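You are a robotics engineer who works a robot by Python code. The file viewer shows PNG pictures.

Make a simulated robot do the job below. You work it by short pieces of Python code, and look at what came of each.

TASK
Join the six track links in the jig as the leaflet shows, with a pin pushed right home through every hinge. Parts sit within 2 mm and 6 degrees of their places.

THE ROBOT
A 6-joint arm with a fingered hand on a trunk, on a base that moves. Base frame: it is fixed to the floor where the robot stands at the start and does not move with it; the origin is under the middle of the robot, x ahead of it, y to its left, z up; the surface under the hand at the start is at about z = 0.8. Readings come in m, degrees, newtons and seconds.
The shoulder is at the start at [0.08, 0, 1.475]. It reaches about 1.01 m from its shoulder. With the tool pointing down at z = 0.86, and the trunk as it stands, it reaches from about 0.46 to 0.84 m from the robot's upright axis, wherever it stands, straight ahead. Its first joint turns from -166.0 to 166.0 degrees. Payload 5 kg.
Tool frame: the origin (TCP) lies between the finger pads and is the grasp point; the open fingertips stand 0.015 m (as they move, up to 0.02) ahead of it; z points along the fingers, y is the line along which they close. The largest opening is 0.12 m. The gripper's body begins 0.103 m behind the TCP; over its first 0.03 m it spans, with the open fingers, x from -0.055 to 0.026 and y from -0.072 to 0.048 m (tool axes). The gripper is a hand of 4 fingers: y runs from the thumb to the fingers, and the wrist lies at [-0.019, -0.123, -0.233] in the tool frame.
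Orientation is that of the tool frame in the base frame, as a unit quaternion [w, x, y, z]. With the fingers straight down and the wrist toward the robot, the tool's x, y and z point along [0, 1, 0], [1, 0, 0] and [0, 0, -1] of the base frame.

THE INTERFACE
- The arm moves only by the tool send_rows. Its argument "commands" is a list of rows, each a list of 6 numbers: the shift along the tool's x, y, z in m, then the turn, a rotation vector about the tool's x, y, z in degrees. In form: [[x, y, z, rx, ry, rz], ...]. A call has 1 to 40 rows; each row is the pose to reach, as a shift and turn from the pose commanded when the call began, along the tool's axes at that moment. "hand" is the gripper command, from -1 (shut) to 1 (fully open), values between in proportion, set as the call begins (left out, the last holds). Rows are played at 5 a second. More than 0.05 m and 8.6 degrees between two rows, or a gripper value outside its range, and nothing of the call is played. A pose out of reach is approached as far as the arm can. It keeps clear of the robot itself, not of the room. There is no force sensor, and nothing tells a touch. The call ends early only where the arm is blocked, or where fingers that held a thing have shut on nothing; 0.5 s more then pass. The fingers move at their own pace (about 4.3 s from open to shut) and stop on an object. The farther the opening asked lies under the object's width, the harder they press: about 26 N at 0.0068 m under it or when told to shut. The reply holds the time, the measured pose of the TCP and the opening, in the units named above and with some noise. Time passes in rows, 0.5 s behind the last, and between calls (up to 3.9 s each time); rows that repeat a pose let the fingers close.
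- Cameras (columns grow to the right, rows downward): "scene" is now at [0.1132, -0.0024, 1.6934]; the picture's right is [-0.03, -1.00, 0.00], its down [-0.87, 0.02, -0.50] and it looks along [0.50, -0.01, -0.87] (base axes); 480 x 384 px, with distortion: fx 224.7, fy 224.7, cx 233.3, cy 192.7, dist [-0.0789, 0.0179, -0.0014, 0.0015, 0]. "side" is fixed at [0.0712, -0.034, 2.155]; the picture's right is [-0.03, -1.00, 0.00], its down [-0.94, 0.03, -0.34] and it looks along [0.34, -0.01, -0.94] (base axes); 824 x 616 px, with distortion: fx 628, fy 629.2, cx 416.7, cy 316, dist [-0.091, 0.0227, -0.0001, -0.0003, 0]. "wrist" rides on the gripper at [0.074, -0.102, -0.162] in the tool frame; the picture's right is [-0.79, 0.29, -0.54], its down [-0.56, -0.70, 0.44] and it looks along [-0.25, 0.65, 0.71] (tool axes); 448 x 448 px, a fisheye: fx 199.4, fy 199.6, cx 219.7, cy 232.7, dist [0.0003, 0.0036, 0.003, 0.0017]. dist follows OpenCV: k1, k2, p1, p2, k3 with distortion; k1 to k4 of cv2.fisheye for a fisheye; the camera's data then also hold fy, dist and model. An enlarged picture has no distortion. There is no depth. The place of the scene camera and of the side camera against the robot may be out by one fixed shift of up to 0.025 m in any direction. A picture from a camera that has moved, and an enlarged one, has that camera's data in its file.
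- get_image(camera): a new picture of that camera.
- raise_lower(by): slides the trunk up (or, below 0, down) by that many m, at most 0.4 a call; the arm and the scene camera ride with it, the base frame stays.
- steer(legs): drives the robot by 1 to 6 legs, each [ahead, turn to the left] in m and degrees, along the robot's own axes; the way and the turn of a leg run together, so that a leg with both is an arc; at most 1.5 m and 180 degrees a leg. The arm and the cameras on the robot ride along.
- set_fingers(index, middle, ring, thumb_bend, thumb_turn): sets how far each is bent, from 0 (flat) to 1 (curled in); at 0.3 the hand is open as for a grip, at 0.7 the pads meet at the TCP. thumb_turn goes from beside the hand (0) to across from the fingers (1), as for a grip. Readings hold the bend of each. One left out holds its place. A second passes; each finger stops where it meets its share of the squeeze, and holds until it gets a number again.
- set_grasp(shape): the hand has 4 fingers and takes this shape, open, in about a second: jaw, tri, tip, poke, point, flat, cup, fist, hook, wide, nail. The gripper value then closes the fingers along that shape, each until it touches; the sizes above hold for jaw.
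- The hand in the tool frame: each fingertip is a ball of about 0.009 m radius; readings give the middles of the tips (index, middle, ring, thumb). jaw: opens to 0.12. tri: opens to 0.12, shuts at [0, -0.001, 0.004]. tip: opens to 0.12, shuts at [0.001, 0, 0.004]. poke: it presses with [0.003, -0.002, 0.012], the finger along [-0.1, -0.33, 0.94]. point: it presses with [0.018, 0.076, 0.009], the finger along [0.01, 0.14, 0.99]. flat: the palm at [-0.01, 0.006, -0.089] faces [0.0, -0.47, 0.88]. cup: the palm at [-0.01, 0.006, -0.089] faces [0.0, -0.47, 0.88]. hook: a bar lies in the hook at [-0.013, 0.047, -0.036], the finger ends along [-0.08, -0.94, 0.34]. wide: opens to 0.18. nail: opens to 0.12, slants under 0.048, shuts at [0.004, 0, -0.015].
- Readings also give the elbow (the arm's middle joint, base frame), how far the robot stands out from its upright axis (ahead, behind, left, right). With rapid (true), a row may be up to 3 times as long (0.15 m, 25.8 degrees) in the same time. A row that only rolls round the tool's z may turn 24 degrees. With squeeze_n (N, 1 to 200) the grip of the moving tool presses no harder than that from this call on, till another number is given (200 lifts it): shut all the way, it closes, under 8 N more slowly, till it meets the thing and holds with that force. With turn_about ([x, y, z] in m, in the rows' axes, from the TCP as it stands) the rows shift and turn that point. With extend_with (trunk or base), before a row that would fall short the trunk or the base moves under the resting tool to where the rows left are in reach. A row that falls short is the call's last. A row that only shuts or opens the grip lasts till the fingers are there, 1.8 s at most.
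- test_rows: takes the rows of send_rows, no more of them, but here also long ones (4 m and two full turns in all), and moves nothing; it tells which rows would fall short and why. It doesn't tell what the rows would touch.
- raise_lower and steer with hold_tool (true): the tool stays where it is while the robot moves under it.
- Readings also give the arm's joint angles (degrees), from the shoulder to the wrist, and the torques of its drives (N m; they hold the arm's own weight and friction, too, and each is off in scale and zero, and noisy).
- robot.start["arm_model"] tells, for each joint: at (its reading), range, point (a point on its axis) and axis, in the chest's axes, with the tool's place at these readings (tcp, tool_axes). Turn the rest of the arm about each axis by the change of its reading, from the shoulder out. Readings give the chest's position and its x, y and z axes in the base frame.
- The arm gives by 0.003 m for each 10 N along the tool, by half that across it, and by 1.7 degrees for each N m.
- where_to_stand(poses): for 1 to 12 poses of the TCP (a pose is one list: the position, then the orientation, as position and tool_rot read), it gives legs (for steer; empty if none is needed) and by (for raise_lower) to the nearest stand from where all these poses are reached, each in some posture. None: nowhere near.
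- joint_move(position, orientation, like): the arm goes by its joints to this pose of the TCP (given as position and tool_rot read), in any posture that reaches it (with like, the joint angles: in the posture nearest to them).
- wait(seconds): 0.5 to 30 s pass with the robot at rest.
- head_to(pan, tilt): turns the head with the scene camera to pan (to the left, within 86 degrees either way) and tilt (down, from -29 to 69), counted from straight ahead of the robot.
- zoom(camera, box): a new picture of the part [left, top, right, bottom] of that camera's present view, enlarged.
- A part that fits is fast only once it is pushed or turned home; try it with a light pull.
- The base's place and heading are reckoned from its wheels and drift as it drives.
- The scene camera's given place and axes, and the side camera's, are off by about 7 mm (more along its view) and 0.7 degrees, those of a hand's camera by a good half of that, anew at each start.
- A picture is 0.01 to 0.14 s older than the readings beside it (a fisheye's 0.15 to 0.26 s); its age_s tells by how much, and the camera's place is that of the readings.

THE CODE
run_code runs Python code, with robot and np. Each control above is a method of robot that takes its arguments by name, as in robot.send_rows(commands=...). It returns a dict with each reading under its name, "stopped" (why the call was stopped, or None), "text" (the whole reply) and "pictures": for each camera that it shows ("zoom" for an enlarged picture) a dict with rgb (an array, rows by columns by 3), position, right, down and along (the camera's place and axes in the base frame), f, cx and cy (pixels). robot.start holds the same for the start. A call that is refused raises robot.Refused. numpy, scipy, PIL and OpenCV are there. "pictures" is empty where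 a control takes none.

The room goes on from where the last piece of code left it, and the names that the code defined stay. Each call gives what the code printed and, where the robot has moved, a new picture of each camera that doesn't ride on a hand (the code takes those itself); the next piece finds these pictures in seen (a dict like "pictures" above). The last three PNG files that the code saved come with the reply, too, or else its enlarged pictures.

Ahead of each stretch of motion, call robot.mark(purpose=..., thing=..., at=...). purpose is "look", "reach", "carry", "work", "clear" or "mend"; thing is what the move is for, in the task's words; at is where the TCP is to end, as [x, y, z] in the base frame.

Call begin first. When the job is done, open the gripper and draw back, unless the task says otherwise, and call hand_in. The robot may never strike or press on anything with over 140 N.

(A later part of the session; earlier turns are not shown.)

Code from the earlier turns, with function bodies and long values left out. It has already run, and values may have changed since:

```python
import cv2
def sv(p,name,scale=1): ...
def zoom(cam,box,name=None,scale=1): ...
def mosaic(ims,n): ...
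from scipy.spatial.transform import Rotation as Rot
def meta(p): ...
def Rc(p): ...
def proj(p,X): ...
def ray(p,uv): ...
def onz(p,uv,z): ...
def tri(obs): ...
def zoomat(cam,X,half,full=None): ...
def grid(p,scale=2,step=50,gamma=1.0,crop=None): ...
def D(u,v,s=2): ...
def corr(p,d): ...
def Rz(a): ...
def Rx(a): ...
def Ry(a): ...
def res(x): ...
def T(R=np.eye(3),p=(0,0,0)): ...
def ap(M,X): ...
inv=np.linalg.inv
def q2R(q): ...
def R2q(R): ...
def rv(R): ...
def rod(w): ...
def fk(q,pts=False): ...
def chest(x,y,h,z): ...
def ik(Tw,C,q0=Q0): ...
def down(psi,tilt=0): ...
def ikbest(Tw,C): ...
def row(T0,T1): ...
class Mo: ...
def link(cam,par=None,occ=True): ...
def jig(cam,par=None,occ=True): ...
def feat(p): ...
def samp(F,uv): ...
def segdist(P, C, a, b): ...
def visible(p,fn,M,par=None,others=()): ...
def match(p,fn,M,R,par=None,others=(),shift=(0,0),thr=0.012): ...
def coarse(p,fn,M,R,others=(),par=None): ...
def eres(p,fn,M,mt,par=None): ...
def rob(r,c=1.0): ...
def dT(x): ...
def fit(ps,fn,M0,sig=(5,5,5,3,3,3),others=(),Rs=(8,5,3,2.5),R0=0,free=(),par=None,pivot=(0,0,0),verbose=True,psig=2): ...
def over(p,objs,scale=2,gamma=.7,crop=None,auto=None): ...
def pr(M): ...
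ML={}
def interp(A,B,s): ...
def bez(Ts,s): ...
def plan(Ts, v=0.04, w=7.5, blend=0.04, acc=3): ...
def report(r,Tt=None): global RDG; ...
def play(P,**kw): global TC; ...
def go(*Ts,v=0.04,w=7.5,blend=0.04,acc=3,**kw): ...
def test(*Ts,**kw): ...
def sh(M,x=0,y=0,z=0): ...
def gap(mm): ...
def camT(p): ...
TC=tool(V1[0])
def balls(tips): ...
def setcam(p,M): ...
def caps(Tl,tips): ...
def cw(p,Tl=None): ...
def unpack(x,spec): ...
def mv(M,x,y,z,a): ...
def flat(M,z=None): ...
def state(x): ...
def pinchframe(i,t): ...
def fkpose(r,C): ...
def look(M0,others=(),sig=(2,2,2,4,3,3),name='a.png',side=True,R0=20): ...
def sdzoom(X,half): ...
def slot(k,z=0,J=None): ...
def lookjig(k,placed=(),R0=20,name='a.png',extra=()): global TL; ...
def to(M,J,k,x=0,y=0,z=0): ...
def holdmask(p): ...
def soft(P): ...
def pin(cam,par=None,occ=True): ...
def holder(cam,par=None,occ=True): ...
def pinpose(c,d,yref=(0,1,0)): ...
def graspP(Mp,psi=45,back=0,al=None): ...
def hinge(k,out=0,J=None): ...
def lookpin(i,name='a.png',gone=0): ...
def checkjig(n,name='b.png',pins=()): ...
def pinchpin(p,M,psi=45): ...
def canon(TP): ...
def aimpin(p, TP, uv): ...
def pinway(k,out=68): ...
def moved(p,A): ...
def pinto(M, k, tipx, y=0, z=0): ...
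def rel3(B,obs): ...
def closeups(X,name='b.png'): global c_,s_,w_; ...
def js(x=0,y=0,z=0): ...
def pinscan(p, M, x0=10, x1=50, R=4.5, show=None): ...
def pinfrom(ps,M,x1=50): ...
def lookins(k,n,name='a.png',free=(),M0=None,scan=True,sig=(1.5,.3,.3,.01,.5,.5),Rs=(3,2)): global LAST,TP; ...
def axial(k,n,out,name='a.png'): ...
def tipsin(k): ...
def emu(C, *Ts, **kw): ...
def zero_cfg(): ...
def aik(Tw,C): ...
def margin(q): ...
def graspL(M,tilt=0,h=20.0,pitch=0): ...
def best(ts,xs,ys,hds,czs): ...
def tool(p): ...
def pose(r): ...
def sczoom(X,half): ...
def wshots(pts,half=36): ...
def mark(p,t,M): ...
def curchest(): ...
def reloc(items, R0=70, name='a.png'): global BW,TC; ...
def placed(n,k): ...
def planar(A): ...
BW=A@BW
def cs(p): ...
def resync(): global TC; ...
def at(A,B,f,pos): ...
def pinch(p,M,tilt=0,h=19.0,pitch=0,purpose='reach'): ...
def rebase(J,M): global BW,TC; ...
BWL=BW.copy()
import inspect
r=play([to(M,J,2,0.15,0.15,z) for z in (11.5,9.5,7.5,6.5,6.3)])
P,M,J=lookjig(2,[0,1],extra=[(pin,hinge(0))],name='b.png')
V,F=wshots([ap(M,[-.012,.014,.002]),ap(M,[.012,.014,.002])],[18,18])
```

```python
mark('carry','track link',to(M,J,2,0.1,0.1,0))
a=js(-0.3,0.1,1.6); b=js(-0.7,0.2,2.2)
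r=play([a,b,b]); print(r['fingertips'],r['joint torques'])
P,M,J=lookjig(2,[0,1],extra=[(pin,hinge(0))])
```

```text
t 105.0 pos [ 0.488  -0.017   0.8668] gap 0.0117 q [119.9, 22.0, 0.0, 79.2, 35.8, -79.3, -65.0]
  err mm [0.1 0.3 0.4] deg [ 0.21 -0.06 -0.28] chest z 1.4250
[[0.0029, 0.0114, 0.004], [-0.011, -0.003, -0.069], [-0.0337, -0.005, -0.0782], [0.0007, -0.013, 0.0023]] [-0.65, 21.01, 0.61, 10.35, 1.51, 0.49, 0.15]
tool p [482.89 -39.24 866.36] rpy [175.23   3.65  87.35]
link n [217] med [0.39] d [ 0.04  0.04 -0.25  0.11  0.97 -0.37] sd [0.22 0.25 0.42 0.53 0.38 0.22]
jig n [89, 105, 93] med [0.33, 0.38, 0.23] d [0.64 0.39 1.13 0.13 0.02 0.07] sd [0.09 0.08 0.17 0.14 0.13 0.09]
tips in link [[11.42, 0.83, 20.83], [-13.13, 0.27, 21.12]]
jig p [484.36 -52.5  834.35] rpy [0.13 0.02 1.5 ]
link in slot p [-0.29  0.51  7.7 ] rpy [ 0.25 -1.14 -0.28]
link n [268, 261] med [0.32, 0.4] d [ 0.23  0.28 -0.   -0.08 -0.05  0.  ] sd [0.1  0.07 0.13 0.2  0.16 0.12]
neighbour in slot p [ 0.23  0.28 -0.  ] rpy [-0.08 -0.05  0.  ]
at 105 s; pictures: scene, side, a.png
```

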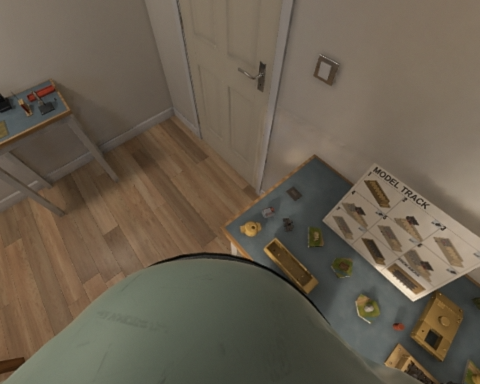

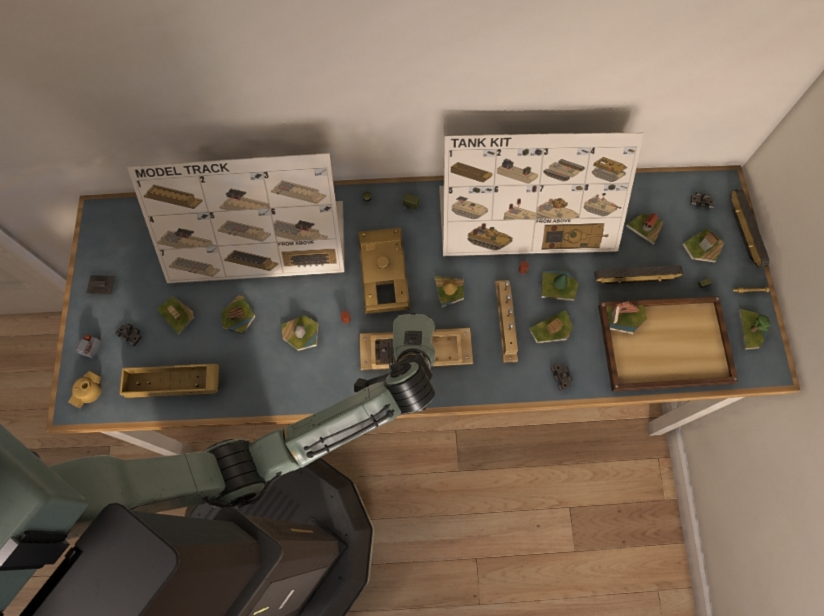

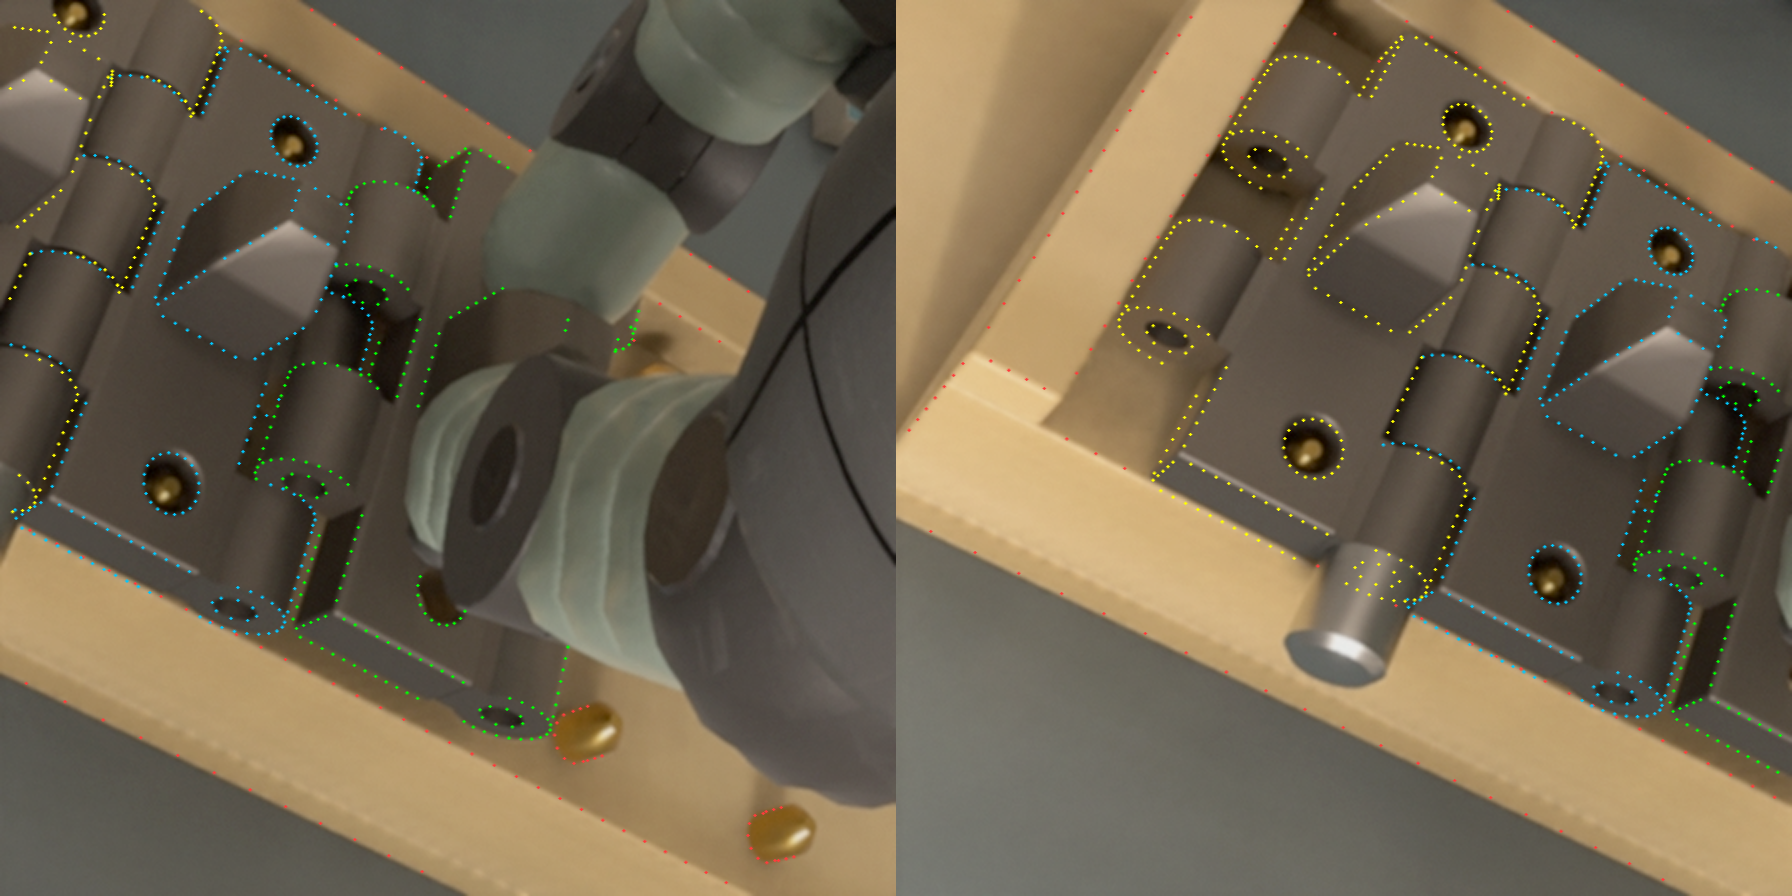

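```python
G=to(M,J,2,-0.1,0.3,0)
G=interp(sh(TC,z=-7.7),G,.6)
r=play([interp(sh(TC,z=-2),sh(G,z=5.7),.5),sh(G,z=3.2),sh(G,z=1),sh(G,z=-.8),sh(G,z=-1.6),sh(G,z=-1.8)]); print(r['fingertips'],r['joint torques'])
P,M,J=lookjig(2,[0,1],extra=[(pin,hinge(0))])
```

```text
t 106.4 pos [ 0.4887 -0.0157  0.8589] gap 0.0117 q [119.6, 22.3, 0.0, 77.6, 35.4, -78.6, -65.9]
  err mm [0.5 1.6 2. ] deg [0.38 0.09 0.  ] chest z 1.4251
[[0.0029, 0.0114, 0.004], [-0.011, -0.003, -0.069], [-0.0337, -0.005, -0.0782], [0.0007, -0.013, 0.0023]] [-0.83, 20.25, 1.04, 10.48, 1.4, 0.65, 0.0]
tool p [483.46 -39.22 857.43] rpy [175.99   3.63  87.88]
link n [147] med [0.32] d [-0.21  0.05  0.23 -0.06  0.37 -0.04] sd [0.24 0.26 0.44 0.51 0.38 0.24]
jig n [87, 98, 94] med [0.31, 0.33, 0.28] d [0.06 0.59 0.06 0.17 0.06 0.02] sd [0.09 0.08 0.16 0.14 0.13 0.09]
tips in link [[11.61, 0.78, 20.68], [-12.94, 0.21, 20.81]]
jig p [483.78 -52.31 833.28] rpy [0.17 0.06 1.46]
link in slot p [0.2  0.37 0.05] rpy [ 0.21 -0.05  0.21]
link n [293, 283] med [0.35, 0.41] d [ 0.22  0.26  0.03 -0.16 -0.08  0.02] sd [0.1  0.07 0.13 0.18 0.15 0.11]
neighbour in slot p [0.22 0.26 0.03] rpy [-0.16 -0.08  0.02]
at 106 s; pictures: scene, side, a.png
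```

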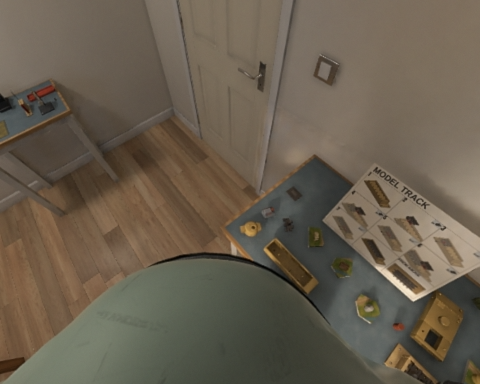

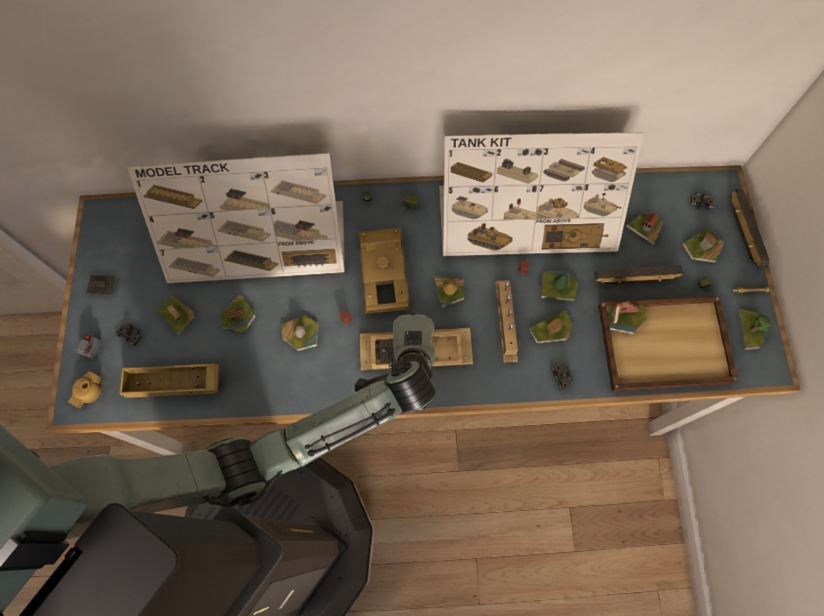

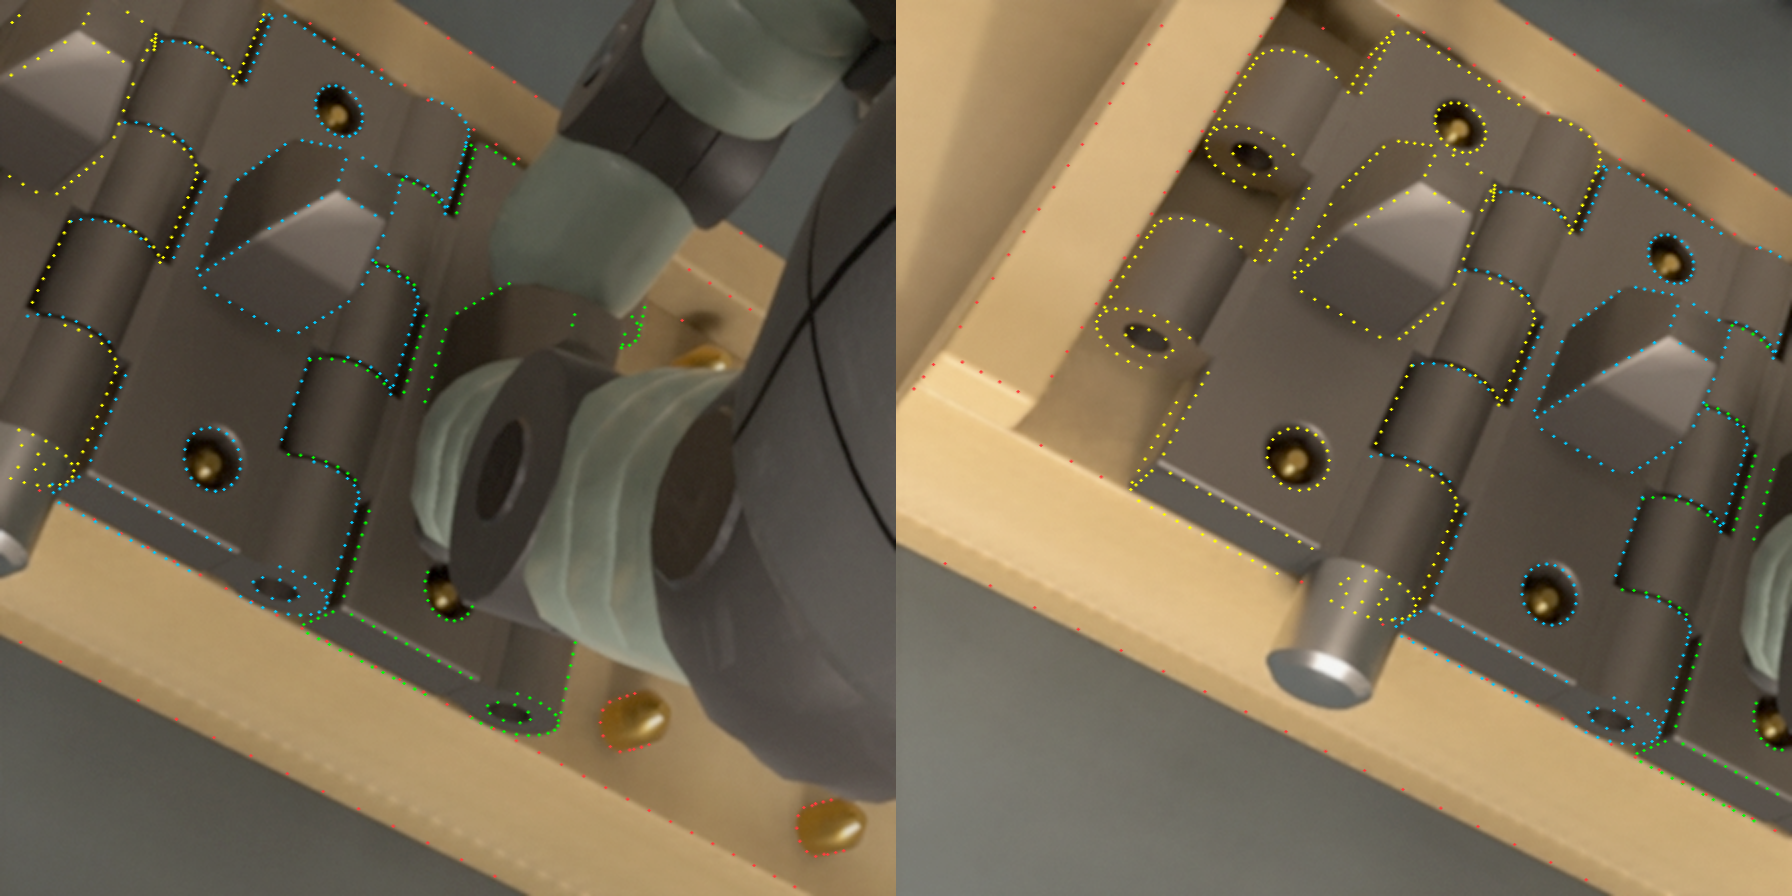

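```python
CUR=curchest(); print(pr(CUR)); print(pr(BW),pr(BWL))
M2=BW@inv(BWL)@ML[2]; print(pr(M2))
for dz in (0.08,0.1,0.11,0.12,0.135):
    C=sh(CUR,z=dz*1000)
    for tilt in (-10,0,10,15):
      for pitch in (-6,-2,0):
        G=graspL(M2,tilt,19,pitch); q=aik(G,C)
        q2=aik(sh(G,z=40),C)
        print(dz,tilt,pitch,None if q is None else q.round(0),round(margin(q),1),round(margin(q2),1))
```

```text
p [  80.16  382.14 1425.1 ] rpy [ 0.    0.   53.55]
p [ -5.36 -10.43   0.  ] rpy [ 0.    0.   -1.44] p [ -0.09 -12.37   0.  ] rpy [ 0.    0.   -1.32]
p [546.94 605.3  799.2 ] rpy [   0.      0.   -122.78]
0.08 -10 -6 [  28.   29.    0.   50.   -9. -113.  147.] 2.1 -6.0
0.08 -10 -2 [  28.   33.    0.   41.  -10. -112.  149.] 3.1 -6.1
0.08 -10 0 [  27.   36.    0.   35.  -11. -111.  150.] 4.2 -5.8
0.08 0 -6 [  25.   25.    0.   57.  -14. -112.  154.] 2.8 -4.6
0.08 0 -2 [  24.   28.    0.   50.  -15. -112.  155.] 2.7 -5.2
0.08 0 0 [  24.   30.    0.   46.  -16. -112.  156.] 3.0 -5.4
0.08 10 -6 [  21.   22.    0.   61.  -19. -110.  161.] 4.6 -2.5
0.08 10 -2 [  20.   25.    0.   54.  -21. -111.  162.] 4.0 -3.5
0.08 10 0 [  20.   27.    0.   50.  -21. -111.  163.] 3.9 -3.8
0.08 15 -6 [  19.   20.    0.   62.  -22. -109.  165.] 5.6 -1.3
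0.08 15 -2 [  18.   24.    0.   55.  -23. -110.  166.] 4.9 -2.4
0.08 15 0 [  18.   25.    0.   51.  -24. -110.  166.] 4.7 -2.8
0.1 -10 -6 [  28.   31.    0.   43.   -9. -108.  148.] 6.9 -2.1
0.1 -10 -2 [  28.   36.    0.   32.  -10. -106.  150.] 6.0 -1.8
0.1 -10 0 [  27.   40.    0.   22.  -10. -103.  151.] 1.1 -1.3
0.1 0 -6 [  25.   26.    0.   52.  -14. -108.  155.] 7.0 -1.0
0.1 0 -2 [  24.   30.    0.   43.  -15. -108.  156.] 7.5 -1.4
0.1 0 0 [  24.   32.    0.   38.  -15. -107.  157.] 8.3 -1.4
0.1 10 -6 [  21.   23.    0.   56.  -19. -107.  163.] 8.4 0.9
0.1 10 -2 [  20.   26.    0.   48.  -20. -107.  164.] 8.2 0.1
0.1 10 0 [  20.   28.    0.   44.  -21. -106.  165.] 7.4 -0.1
0.1 15 -6 [  19.   22.    0.   56.  -22. -106.  167.] 5.1 2.1
0.1 15 -2 [  18.   25.    0.   49.  -23. -106.  168.] 4.1 1.1
0.1 15 0 [  18.   27.    0.   45.  -23. -106.  169.] 3.5 0.8
0.11 -10 -6 [  28.   32.    0.   39.   -9. -105.  148.] 9.6 -0.0
0.11 -10 -2 [  28.   38.    0.   25.  -10. -102.  151.] 2.5 0.5
0.11 -10 0 None -99 1.3
0.11 0 -6 [  25.   27.    0.   48.  -13. -106.  155.] 9.2 0.9
0.11 0 -2 [  24.   31.    0.   39.  -15. -105.  157.] 9.6 0.6
0.11 0 0 [  24.   34.    0.   33.  -15. -104.  158.] 6.5 0.8
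0.11 10 -6 [  21.   23.    0.   53.  -19. -104.  163.] 8.6 2.7
0.11 10 -2 [  20.   27.    0.   45.  -20. -104.  165.] 7.3 2.0
0.11 10 0 [  20.   30.    0.   40.  -20. -104.  166.] 6.4 1.9
0.11 15 -6 [  19.   22.    0.   54.  -22. -104.  168.] 4.3 3.8
0.11 15 -2 [  18.   26.    0.   46.  -23. -104.  169.] 3.2 3.0
0.11 15 0 [  18.   28.    0.   41.  -23. -103.  170.] 2.4 2.7
0.12 -10 -6 [  28.   33.    0.   35.   -8. -102.  149.] 7.3 2.1
0.12 -10 -2 None -99 3.1
0.12 -10 0 None -99 4.2
0.12 0 -6 [  25.   27.    0.   45.  -13. -103.  156.] 11.6 2.8
0.12 0 -2 [  24.   33.    0.   34.  -14. -102.  158.] 7.2 2.7
0.12 0 0 [  24.   36.    0.   26.  -15. -100.  159.] 3.2 3.0
0.12 10 -6 [  21.   24.    0.   50.  -19. -102.  164.] 7.8 4.6
0.12 10 -2 [  20.   29.    0.   41.  -20. -102.  166.] 6.3 4.0
0.12 10 0 [  20.   31.    0.   35.  -20. -101.  167.] 5.3 3.9
0.12 15 -6 [  19.   23.    0.   50.  -21. -101.  169.] 3.4 5.6
0.12 15 -2 [  18.   27.    0.   42.  -22. -101.  170.] 2.1 4.9
0.12 15 0 [  18.   30.    0.   36.  -23. -100.  171.] 1.2 4.7
0.135 -10 -6 [ 28.  37.   0.  25.  -8. -96. 150.] 2.3 5.7
0.135 -10 -2 None -99 7.3
0.135 -10 0 None -99 3.4
0.135 0 -6 [ 25.  29.   0.  39. -13. -99. 157.] 9.5 5.9
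0.135 0 -2 [ 24.  36.   0.  24. -14. -96. 160.] 2.1 6.2
0.135 0 0 None -99 6.8
0.135 10 -6 [ 21.  26.   0.  44. -18. -99. 165.] 6.6 7.4
0.135 10 -2 [ 20.  31.   0.  33. -19. -97. 167.] 4.7 7.1
0.135 10 0 [ 20.  35.   0.  25. -20. -95. 169.] 2.4 7.3
0.135 15 -6 [ 19.  25.   0.  45. -21. -98. 170.] 2.0 5.5
0.135 15 -2 [ 18.  30.   0.  35. -22. -97. 172.] 0.3 4.6
0.135 15 0 [ 18.  33.   0.  27. -22. -95. 173.] -1.1 4.0
at 106 s; pictures: none, as the robot has not moved
```

```python
C=sh(CUR,z=120)
def lean(G,deg,C):
    # lean the hand about the TCP so that the wrist goes toward the shoulder
    s=ap(C,[.08,0,0]); d=np.r_[(s-G[:3,3])[:2],0]; d/=np.linalg.norm(d); ax=np.cross([0,0,1],d)
    return T(Rot.from_rotvec(ax*np.radians(deg)).as_matrix()@G[:3,:3],G[:3,3])
S=sh(TC,z=121.5)
G=graspL(M2,3,19,-4)
way=[lean(sh(G,z=95,x=-5,y=-25),14,C),lean(sh(G,z=20),2,C)]
P=plan([S,*way],v=.045,w=8,blend=.06)
for p in P: 
    q=aik(p,C); print(p[:3,3].round(3),q.round(0),round(margin(q),1))
emu(C,S,*way)
```

```text
[ 0.484 -0.027  0.977] [119.  20.   0.  81.  34. -78. -62.] 22.9
[ 0.486 -0.002  0.975] [117.  16.   0.  87.  32. -76. -55.] 18.6
[0.489 0.035 0.971] [114.  10.   0.  94.  28. -73. -44.] 12.6
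[0.493 0.073 0.967] [109.   4.   0. 100.  22. -70. -32.] 7.2
[0.497 0.11  0.964] [104.  -1.   0. 105.  15. -67. -19.] 2.3
[0.5   0.148 0.96 ] [ 98.  -5.   0. 109.   7. -65.  -4.] -1.9
[0.504 0.186 0.956] [ 91.  -8.   0. 112.  -2. -64.  12.] -5.2
[0.507 0.223 0.953] [ 82. -11.   0. 114. -12. -66.  30.] -7.5
[0.511 0.261 0.949] [ 73. -12.   0. 114. -20. -70.  47.] -8.6
[0.514 0.299 0.945] [ 64. -11.   0. 114. -27. -77.  62.] -8.5
[0.518 0.336 0.942] [ 56. -10.   0. 113. -31. -84.  77.] -7.2
[0.521 0.374 0.938] [ 49.  -8.   0. 110. -33. -91.  90.] -5.0
[0.525 0.411 0.934] [ 42.  -5.   0. 107. -33. -98. 102.] -2.2
[0.529 0.449 0.931] [  37.   -2.    0.  104.  -32. -104.  114.] 1.2
[0.532 0.487 0.927] [  32.    2.    0.   99.  -30. -109.  125.] 4.8
[0.536 0.524 0.923] [  29.    6.    0.   95.  -27. -113.  137.] 2.2
[0.54  0.564 0.914] [  25.   10.    0.   88.  -22. -115.  149.] 0.2
[0.543 0.592 0.883] [  24.   16.    0.   74.  -18. -113.  156.] 1.8
[0.545 0.602 0.856] [  23.   21.    0.   61.  -17. -110.  157.] 5.0
[0.546 0.606 0.843] [  23.   25.    0.   53.  -16. -108.  158.] 7.5
19 would fall short: row 5, 6 (row 5: the arm would meet the robot's body; short by 0.069 m and 32.0 degrees; another posture of the arm reaches the last pose; with extend_with the robot looks for a place from which the rows are in reach)
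at 106 s; pictures: scene, side
```

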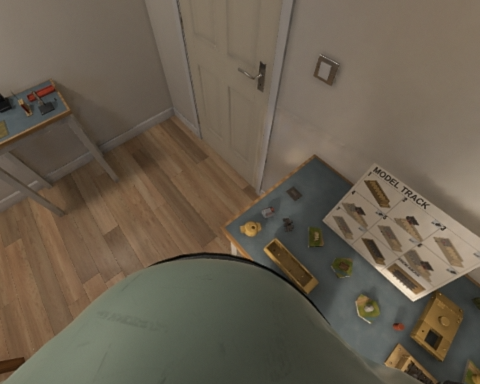

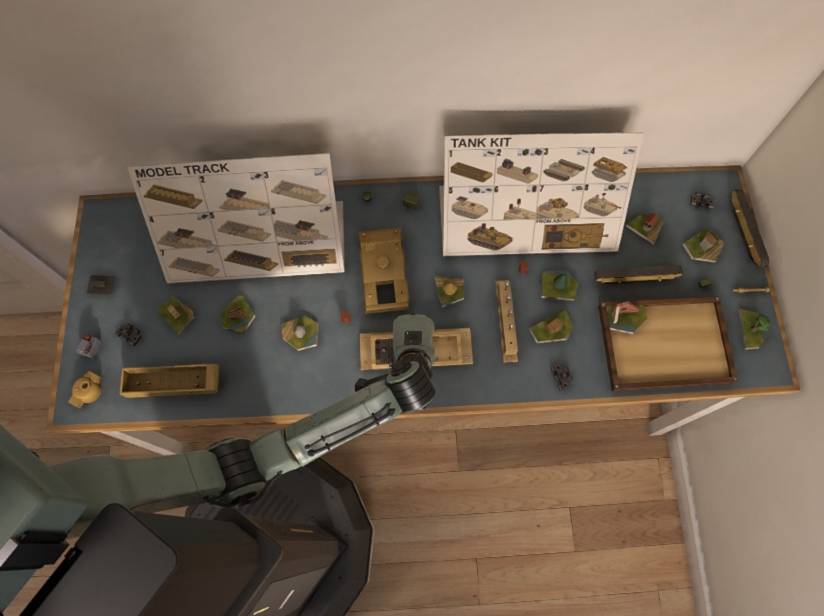

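```python
mid=T(down(-72),[.585,.28,.945]); mid=lean(mid,3,C)
way=[mid,lean(sh(G,z=90,x=8,y=-25),14,C),lean(sh(G,z=20),2,C)]
P=plan([S,*way],v=.045,w=8,blend=.12)
for p in P: 
    q=aik(p,C); print(p[:3,3].round(3),q.round(0),round(margin(q),1),ap(p,[.074,-.102,-.162]).round(3))
emu(C,S,*way,blend=.12)
```

```text
[ 0.486 -0.028  0.977] [118.  20.   0.  81.  34. -77. -62.] 23.0 [0.38  0.065 1.126]
[ 0.494 -0.005  0.975] [116.  16.   0.  86.  31. -75. -55.] 19.1 [0.396 0.096 1.124]
[0.505 0.03  0.971] [111.  11.   0.  93.  25. -71. -43.] 13.7 [0.42  0.141 1.122]
[0.516 0.065 0.968] [106.   6.   0.  98.  18. -67. -30.] 9.2 [0.446 0.184 1.119]
[0.527 0.099 0.964] [100.   3.   0. 102.   9. -64. -15.] 5.5 [0.473 0.225 1.117]
[0.538 0.134 0.96 ] [ 93.  -0.   0. 104.  -1. -64.   1.] 2.9 [0.5   0.264 1.115]
[0.549 0.169 0.957] [ 85.  -2.   0. 105. -11. -65.  18.] 1.5 [0.528 0.301 1.113]
[0.56  0.204 0.953] [ 77.  -2.   0. 105. -21. -69.  34.] 1.2 [0.555 0.335 1.111]
[0.568 0.24  0.949] [ 69.  -1.   0. 104. -28. -74.  48.] 1.7 [0.579 0.368 1.109]
[0.574 0.277 0.945] [ 62.  -0.   0. 103. -32. -81.  62.] 2.7 [0.599 0.399 1.108]
[0.576 0.315 0.941] [ 56.   1.   0. 101. -35. -87.  74.] 4.0 [0.614 0.429 1.108]
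[0.576 0.354 0.937] [ 50.   2.   0.  99. -36. -94.  86.] 5.4 [0.625 0.458 1.108]
[0.573 0.394 0.933] [ 45.   4.   0.  97. -35. -99.  98.] 6.8 [0.63  0.485 1.108]
[0.569 0.434 0.928] [  40.    5.    0.   95.  -34. -104.  109.] 8.3 [0.632 0.512 1.108]
[0.565 0.475 0.924] [  35.    7.    0.   92.  -31. -109.  121.] 6.4 [0.632 0.538 1.107]
[0.561 0.516 0.918] [  31.   10.    0.   89.  -27. -112.  134.] 3.4 [0.631 0.565 1.104]
[0.556 0.557 0.907] [  27.   13.    0.   83.  -23. -113.  146.] 1.8 [0.63  0.593 1.095]
[0.551 0.591 0.883] [  24.   17.    0.   72.  -19. -112.  155.] 2.6 [0.636 0.621 1.067]
[0.548 0.601 0.856] [  23.   22.    0.   60.  -17. -110.  157.] 5.4 [0.646 0.635 1.033]
[0.546 0.606 0.843] [  23.   25.    0.   53.  -16. -108.  158.] 7.5 [0.651 0.642 1.015]
19 would fall short: row 5, 6 (row 5: the arm would meet the robot's body; short by 0.069 m and 32.0 degrees; another posture of the arm reaches the last pose; with extend_with the robot looks for a place from which the rows are in reach)
at 106 s; pictures: scene, side
```

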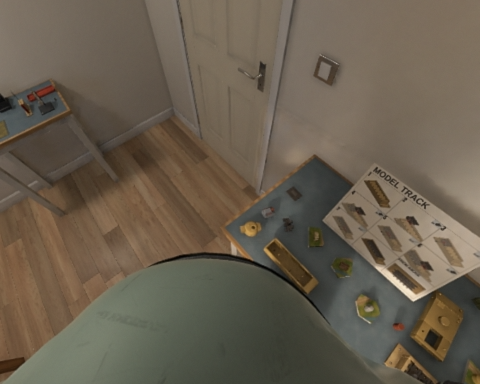

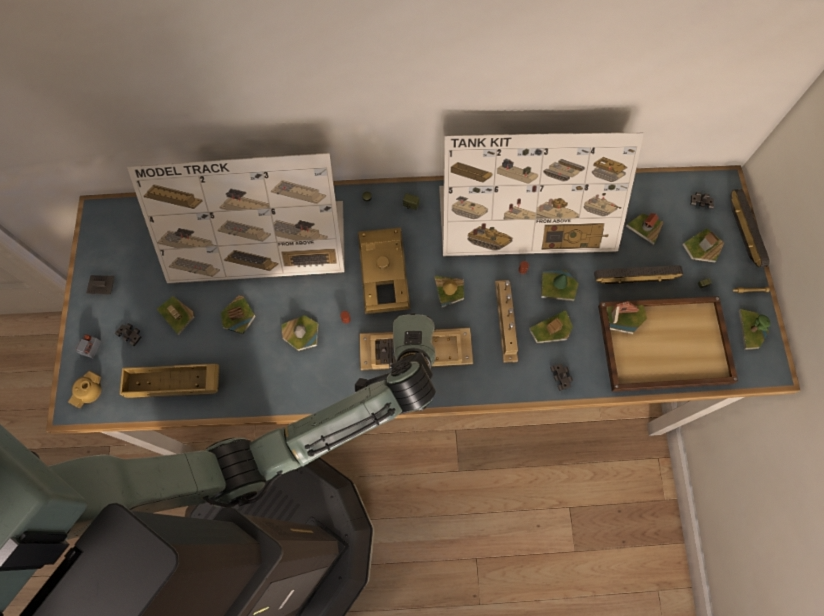

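```python
mid=lean(T(down(-74),[.595,.27,.945]),2,C)
way=[mid,lean(sh(G,z=88,x=12,y=-25),15,C),lean(sh(G,z=18),2,C)]
P=plan([S,*way],v=.045,w=8,blend=.12)
print([round(margin(aik(p,C)),1) for p in P])
A=CUR@inv(C)
r=robot.test_rows(commands=[row(TC,A@p) for p in P]); print(r['text'].split('\n')[0][:400])
```

```text
[np.float64(23.1), np.float64(19.3), np.float64(14.3), np.float64(10.0), np.float64(6.7), np.float64(4.4), np.float64(3.2), np.float64(3.2), np.float64(3.8), np.float64(4.8), np.float64(5.9), np.float64(7.1), np.float64(8.1), np.float64(9.3), np.float64(7.0), np.float64(4.2), np.float64(2.8), np.float64(3.4), np.float64(5.9), np.float64(7.9)]
every row is in reach
at 106 s; pictures: scene, side
```

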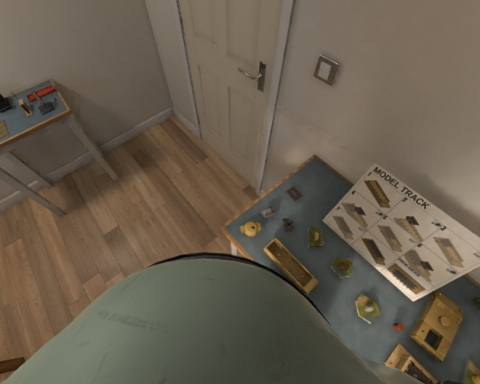

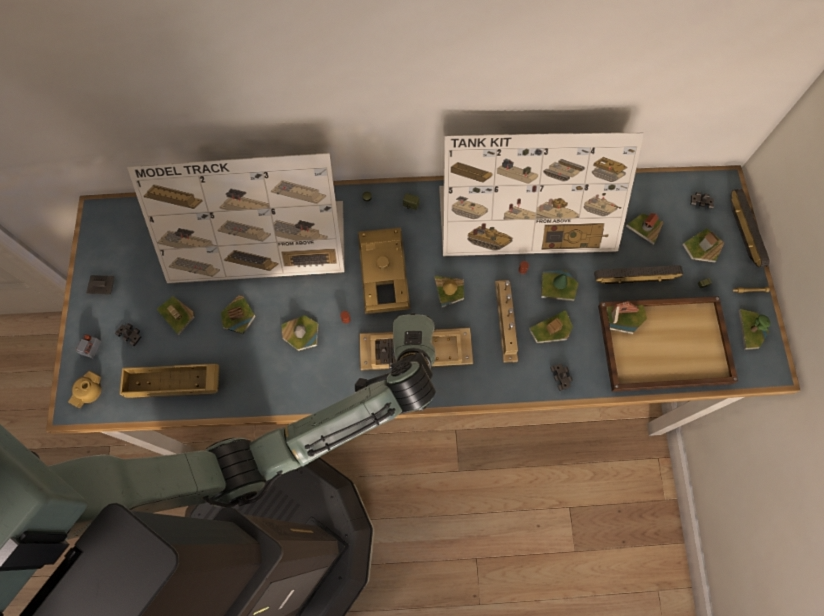

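```python
mark('clear','track link',sh(TC,z=121.5))
r=play([sh(TC,z=1.5)]); r=play([TC],hand=gap(26)); print(r['fingertips'])
assert r['fingertips'][0][1]-r['fingertips'][3][1]>.036
T0=TC.copy()
r=robot.raise_lower(by=.12); report(r); TC=sh(T0,z=120); print(pr(TC)); resync(); print(pr(TC))
checkjig(3,'a.png',[0])
```

```text
t 106.9 pos [ 0.4887 -0.0156  0.8594] gap 0.0116 q [119.6, 22.3, 0.0, 77.8, 35.3, -78.7, -65.8]
  err mm [0.5 1.7 1. ] deg [0.38 0.09 0.  ] chest z 1.4250
t 108.4 pos [ 0.4888 -0.0174  0.8602] gap 0.0282 q [119.6, 22.2, 0.0, 77.9, 35.3, -78.7, -65.8]
  err mm [ 0.5 -0.1  1.8] deg [0.38 0.09 0.  ] chest z 1.4250
[[0.0007, 0.0215, 0.0047], [-0.0118, -0.0041, -0.0587], [-0.0327, -0.0083, -0.0662], [0.0015, -0.0217, 0.0036]]
t 110.4 pos [ 0.4887 -0.0154  0.9777] gap 0.0279 q [119.6, 22.2, 0.0, 77.8, 35.3, -78.6, -65.8]
p [482.32 -40.03 978.45] rpy [175.98   4.09  87.85]
p [482.79 -38.14 977.7 ] rpy [175.85   3.79  88.01] 
 p [483.9  -38.13 977.74] rpy [175.94   3.79  87.88] 
 p [482.16 -39.01 978.86] rpy [176.04   3.83  87.86]
chest p [  80.47  382.73 1544.9 ] rpy [ 0.    0.   53.55]
p [483.05 -38.4  977.35] rpy [175.94   3.8   87.91]
link 1 p [ 0.12  0.18 -0.  ] rpy [-0.06  0.02  0.13]
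link 2 p [-0.08  0.34 -0.  ] rpy [ 0.08 -0.07 -0.4 ]
link 3 p [-0.14  0.01 -0.  ] rpy [-0.04 -0.01  0.9 ]
at 110 s; pictures: scene, side, a.png
```

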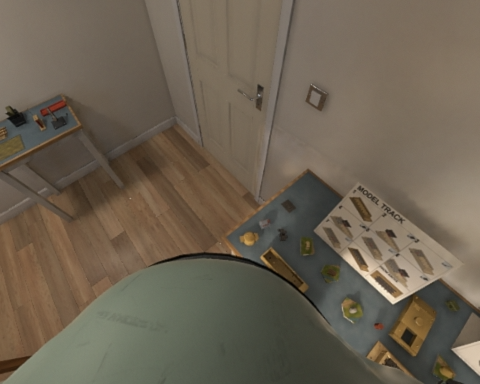

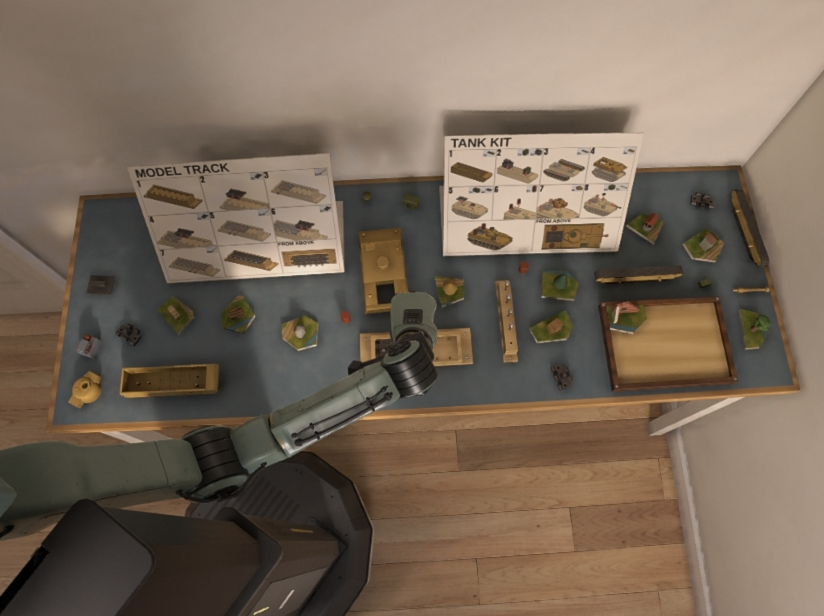

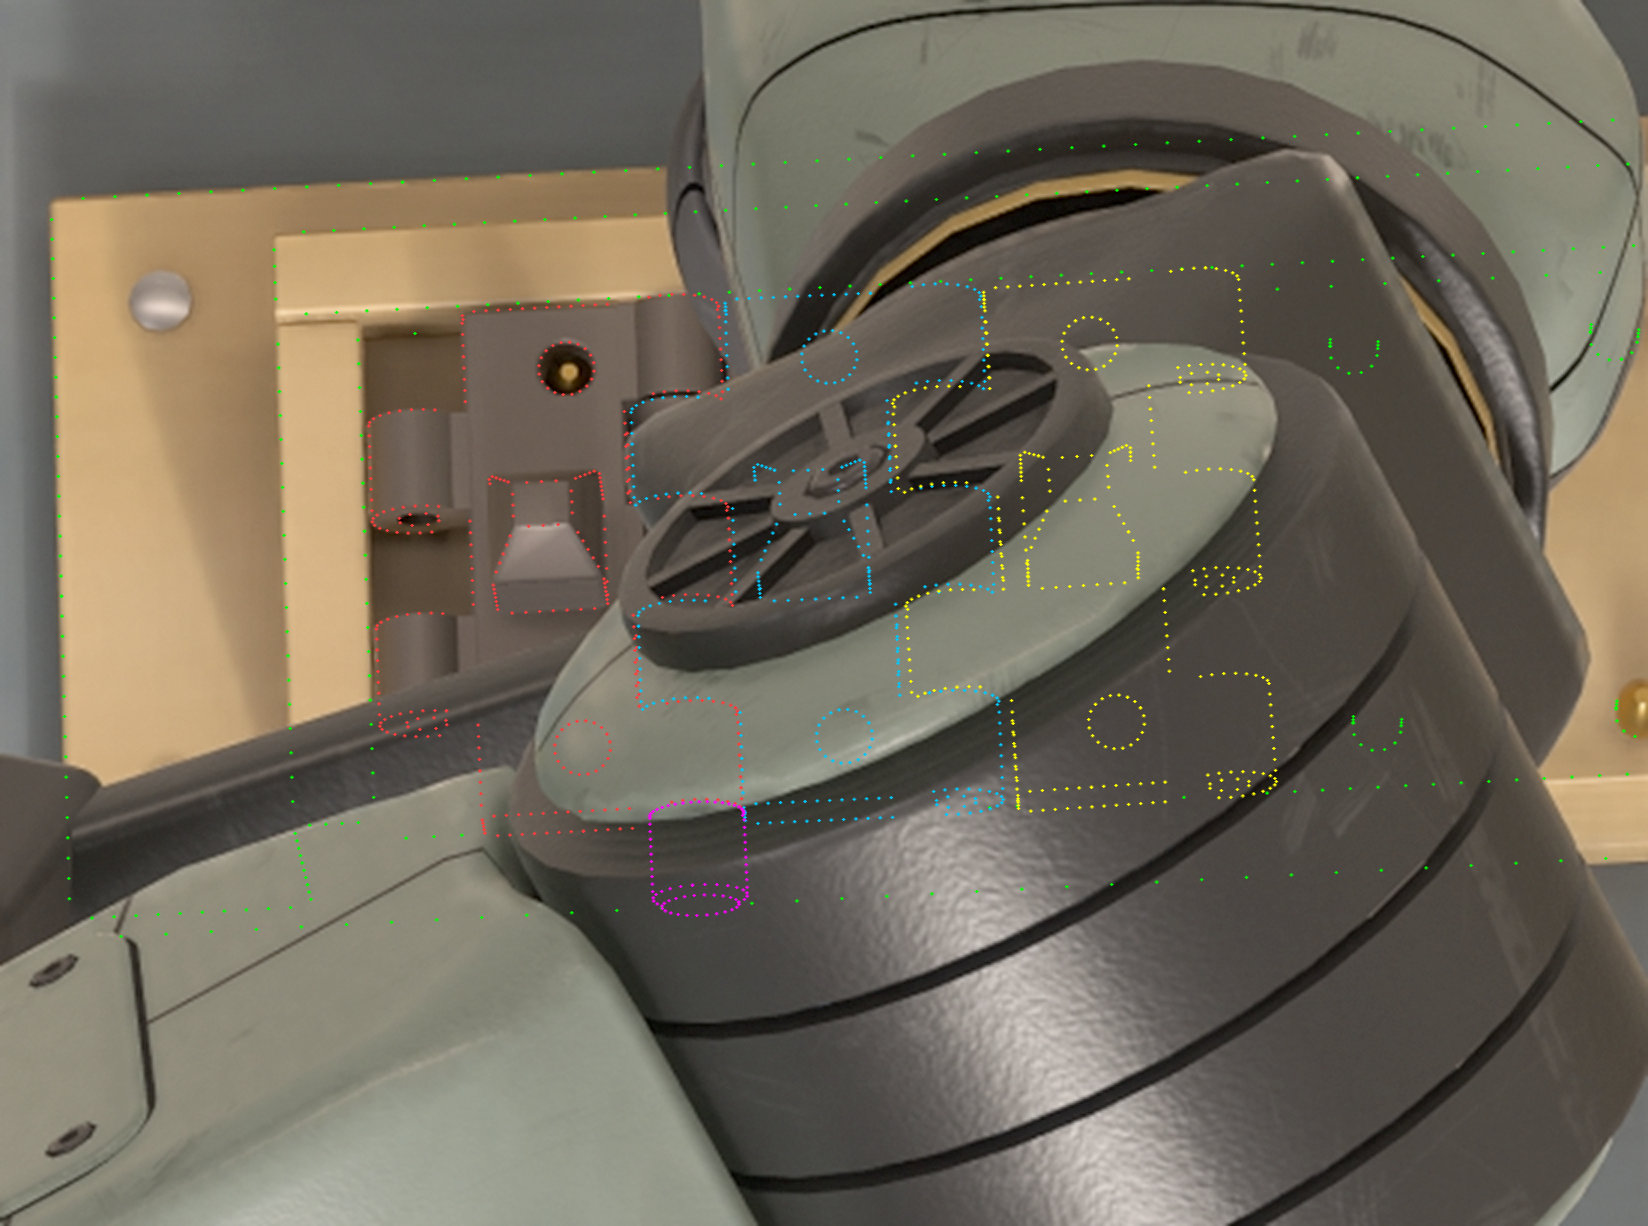

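```python
TC=sh(T0,z=120)
C=CUR=curchest()
G=graspL(M2,3,19,-4)
way=[mid,lean(sh(G,z=88,x=12,y=-25),15,C),lean(sh(G,z=18),2,C)]
P=soft(plan([TC,*way],v=.045,w=8,blend=.12))
mark('reach','track link',G)
r=play(P,hand=gap(22))
p,M,c=look(M2,sig=(4,4,1,.15,.15,1),R0=45)
checkjig(3,'b.png',[0])
```

```text
t 114.9 pos [0.5352 0.6307 0.843 ] gap 0.0236 q [22.9, 24.6, 0.0, 53.0, -15.9, -107.6, 158.4]
  err mm [-0.5  0.4  2.3] deg [-0.21  0.06 -0.1 ] chest z 1.5442
tool p [544.21 607.99 841.3 ] rpy [-176.69   -4.03  -37.35]
link n [299] med [0.33] d [-1.89 -1.38 -1.61 -0.02  0.02  0.2 ] sd [0.2  0.15 0.48 0.14 0.14 0.14]
link p [546.8  607.65 797.59] rpy [  -0.02    0.02 -122.57]
tips in link [[21.2, -2.71, 37.42], [-20.85, -0.55, 42.26]]
link 1 p [0.22 0.29 0.  ] rpy [-0.01 -0.09 -0.09]
link 2 p [0.18 0.18 0.  ] rpy [-0.    0.07  0.03]
link 3 p [ 0.2  -0.14  0.  ] rpy [-0.06  0.05 -0.43]
at 115 s; pictures: scene, side, a.png, b.png
```

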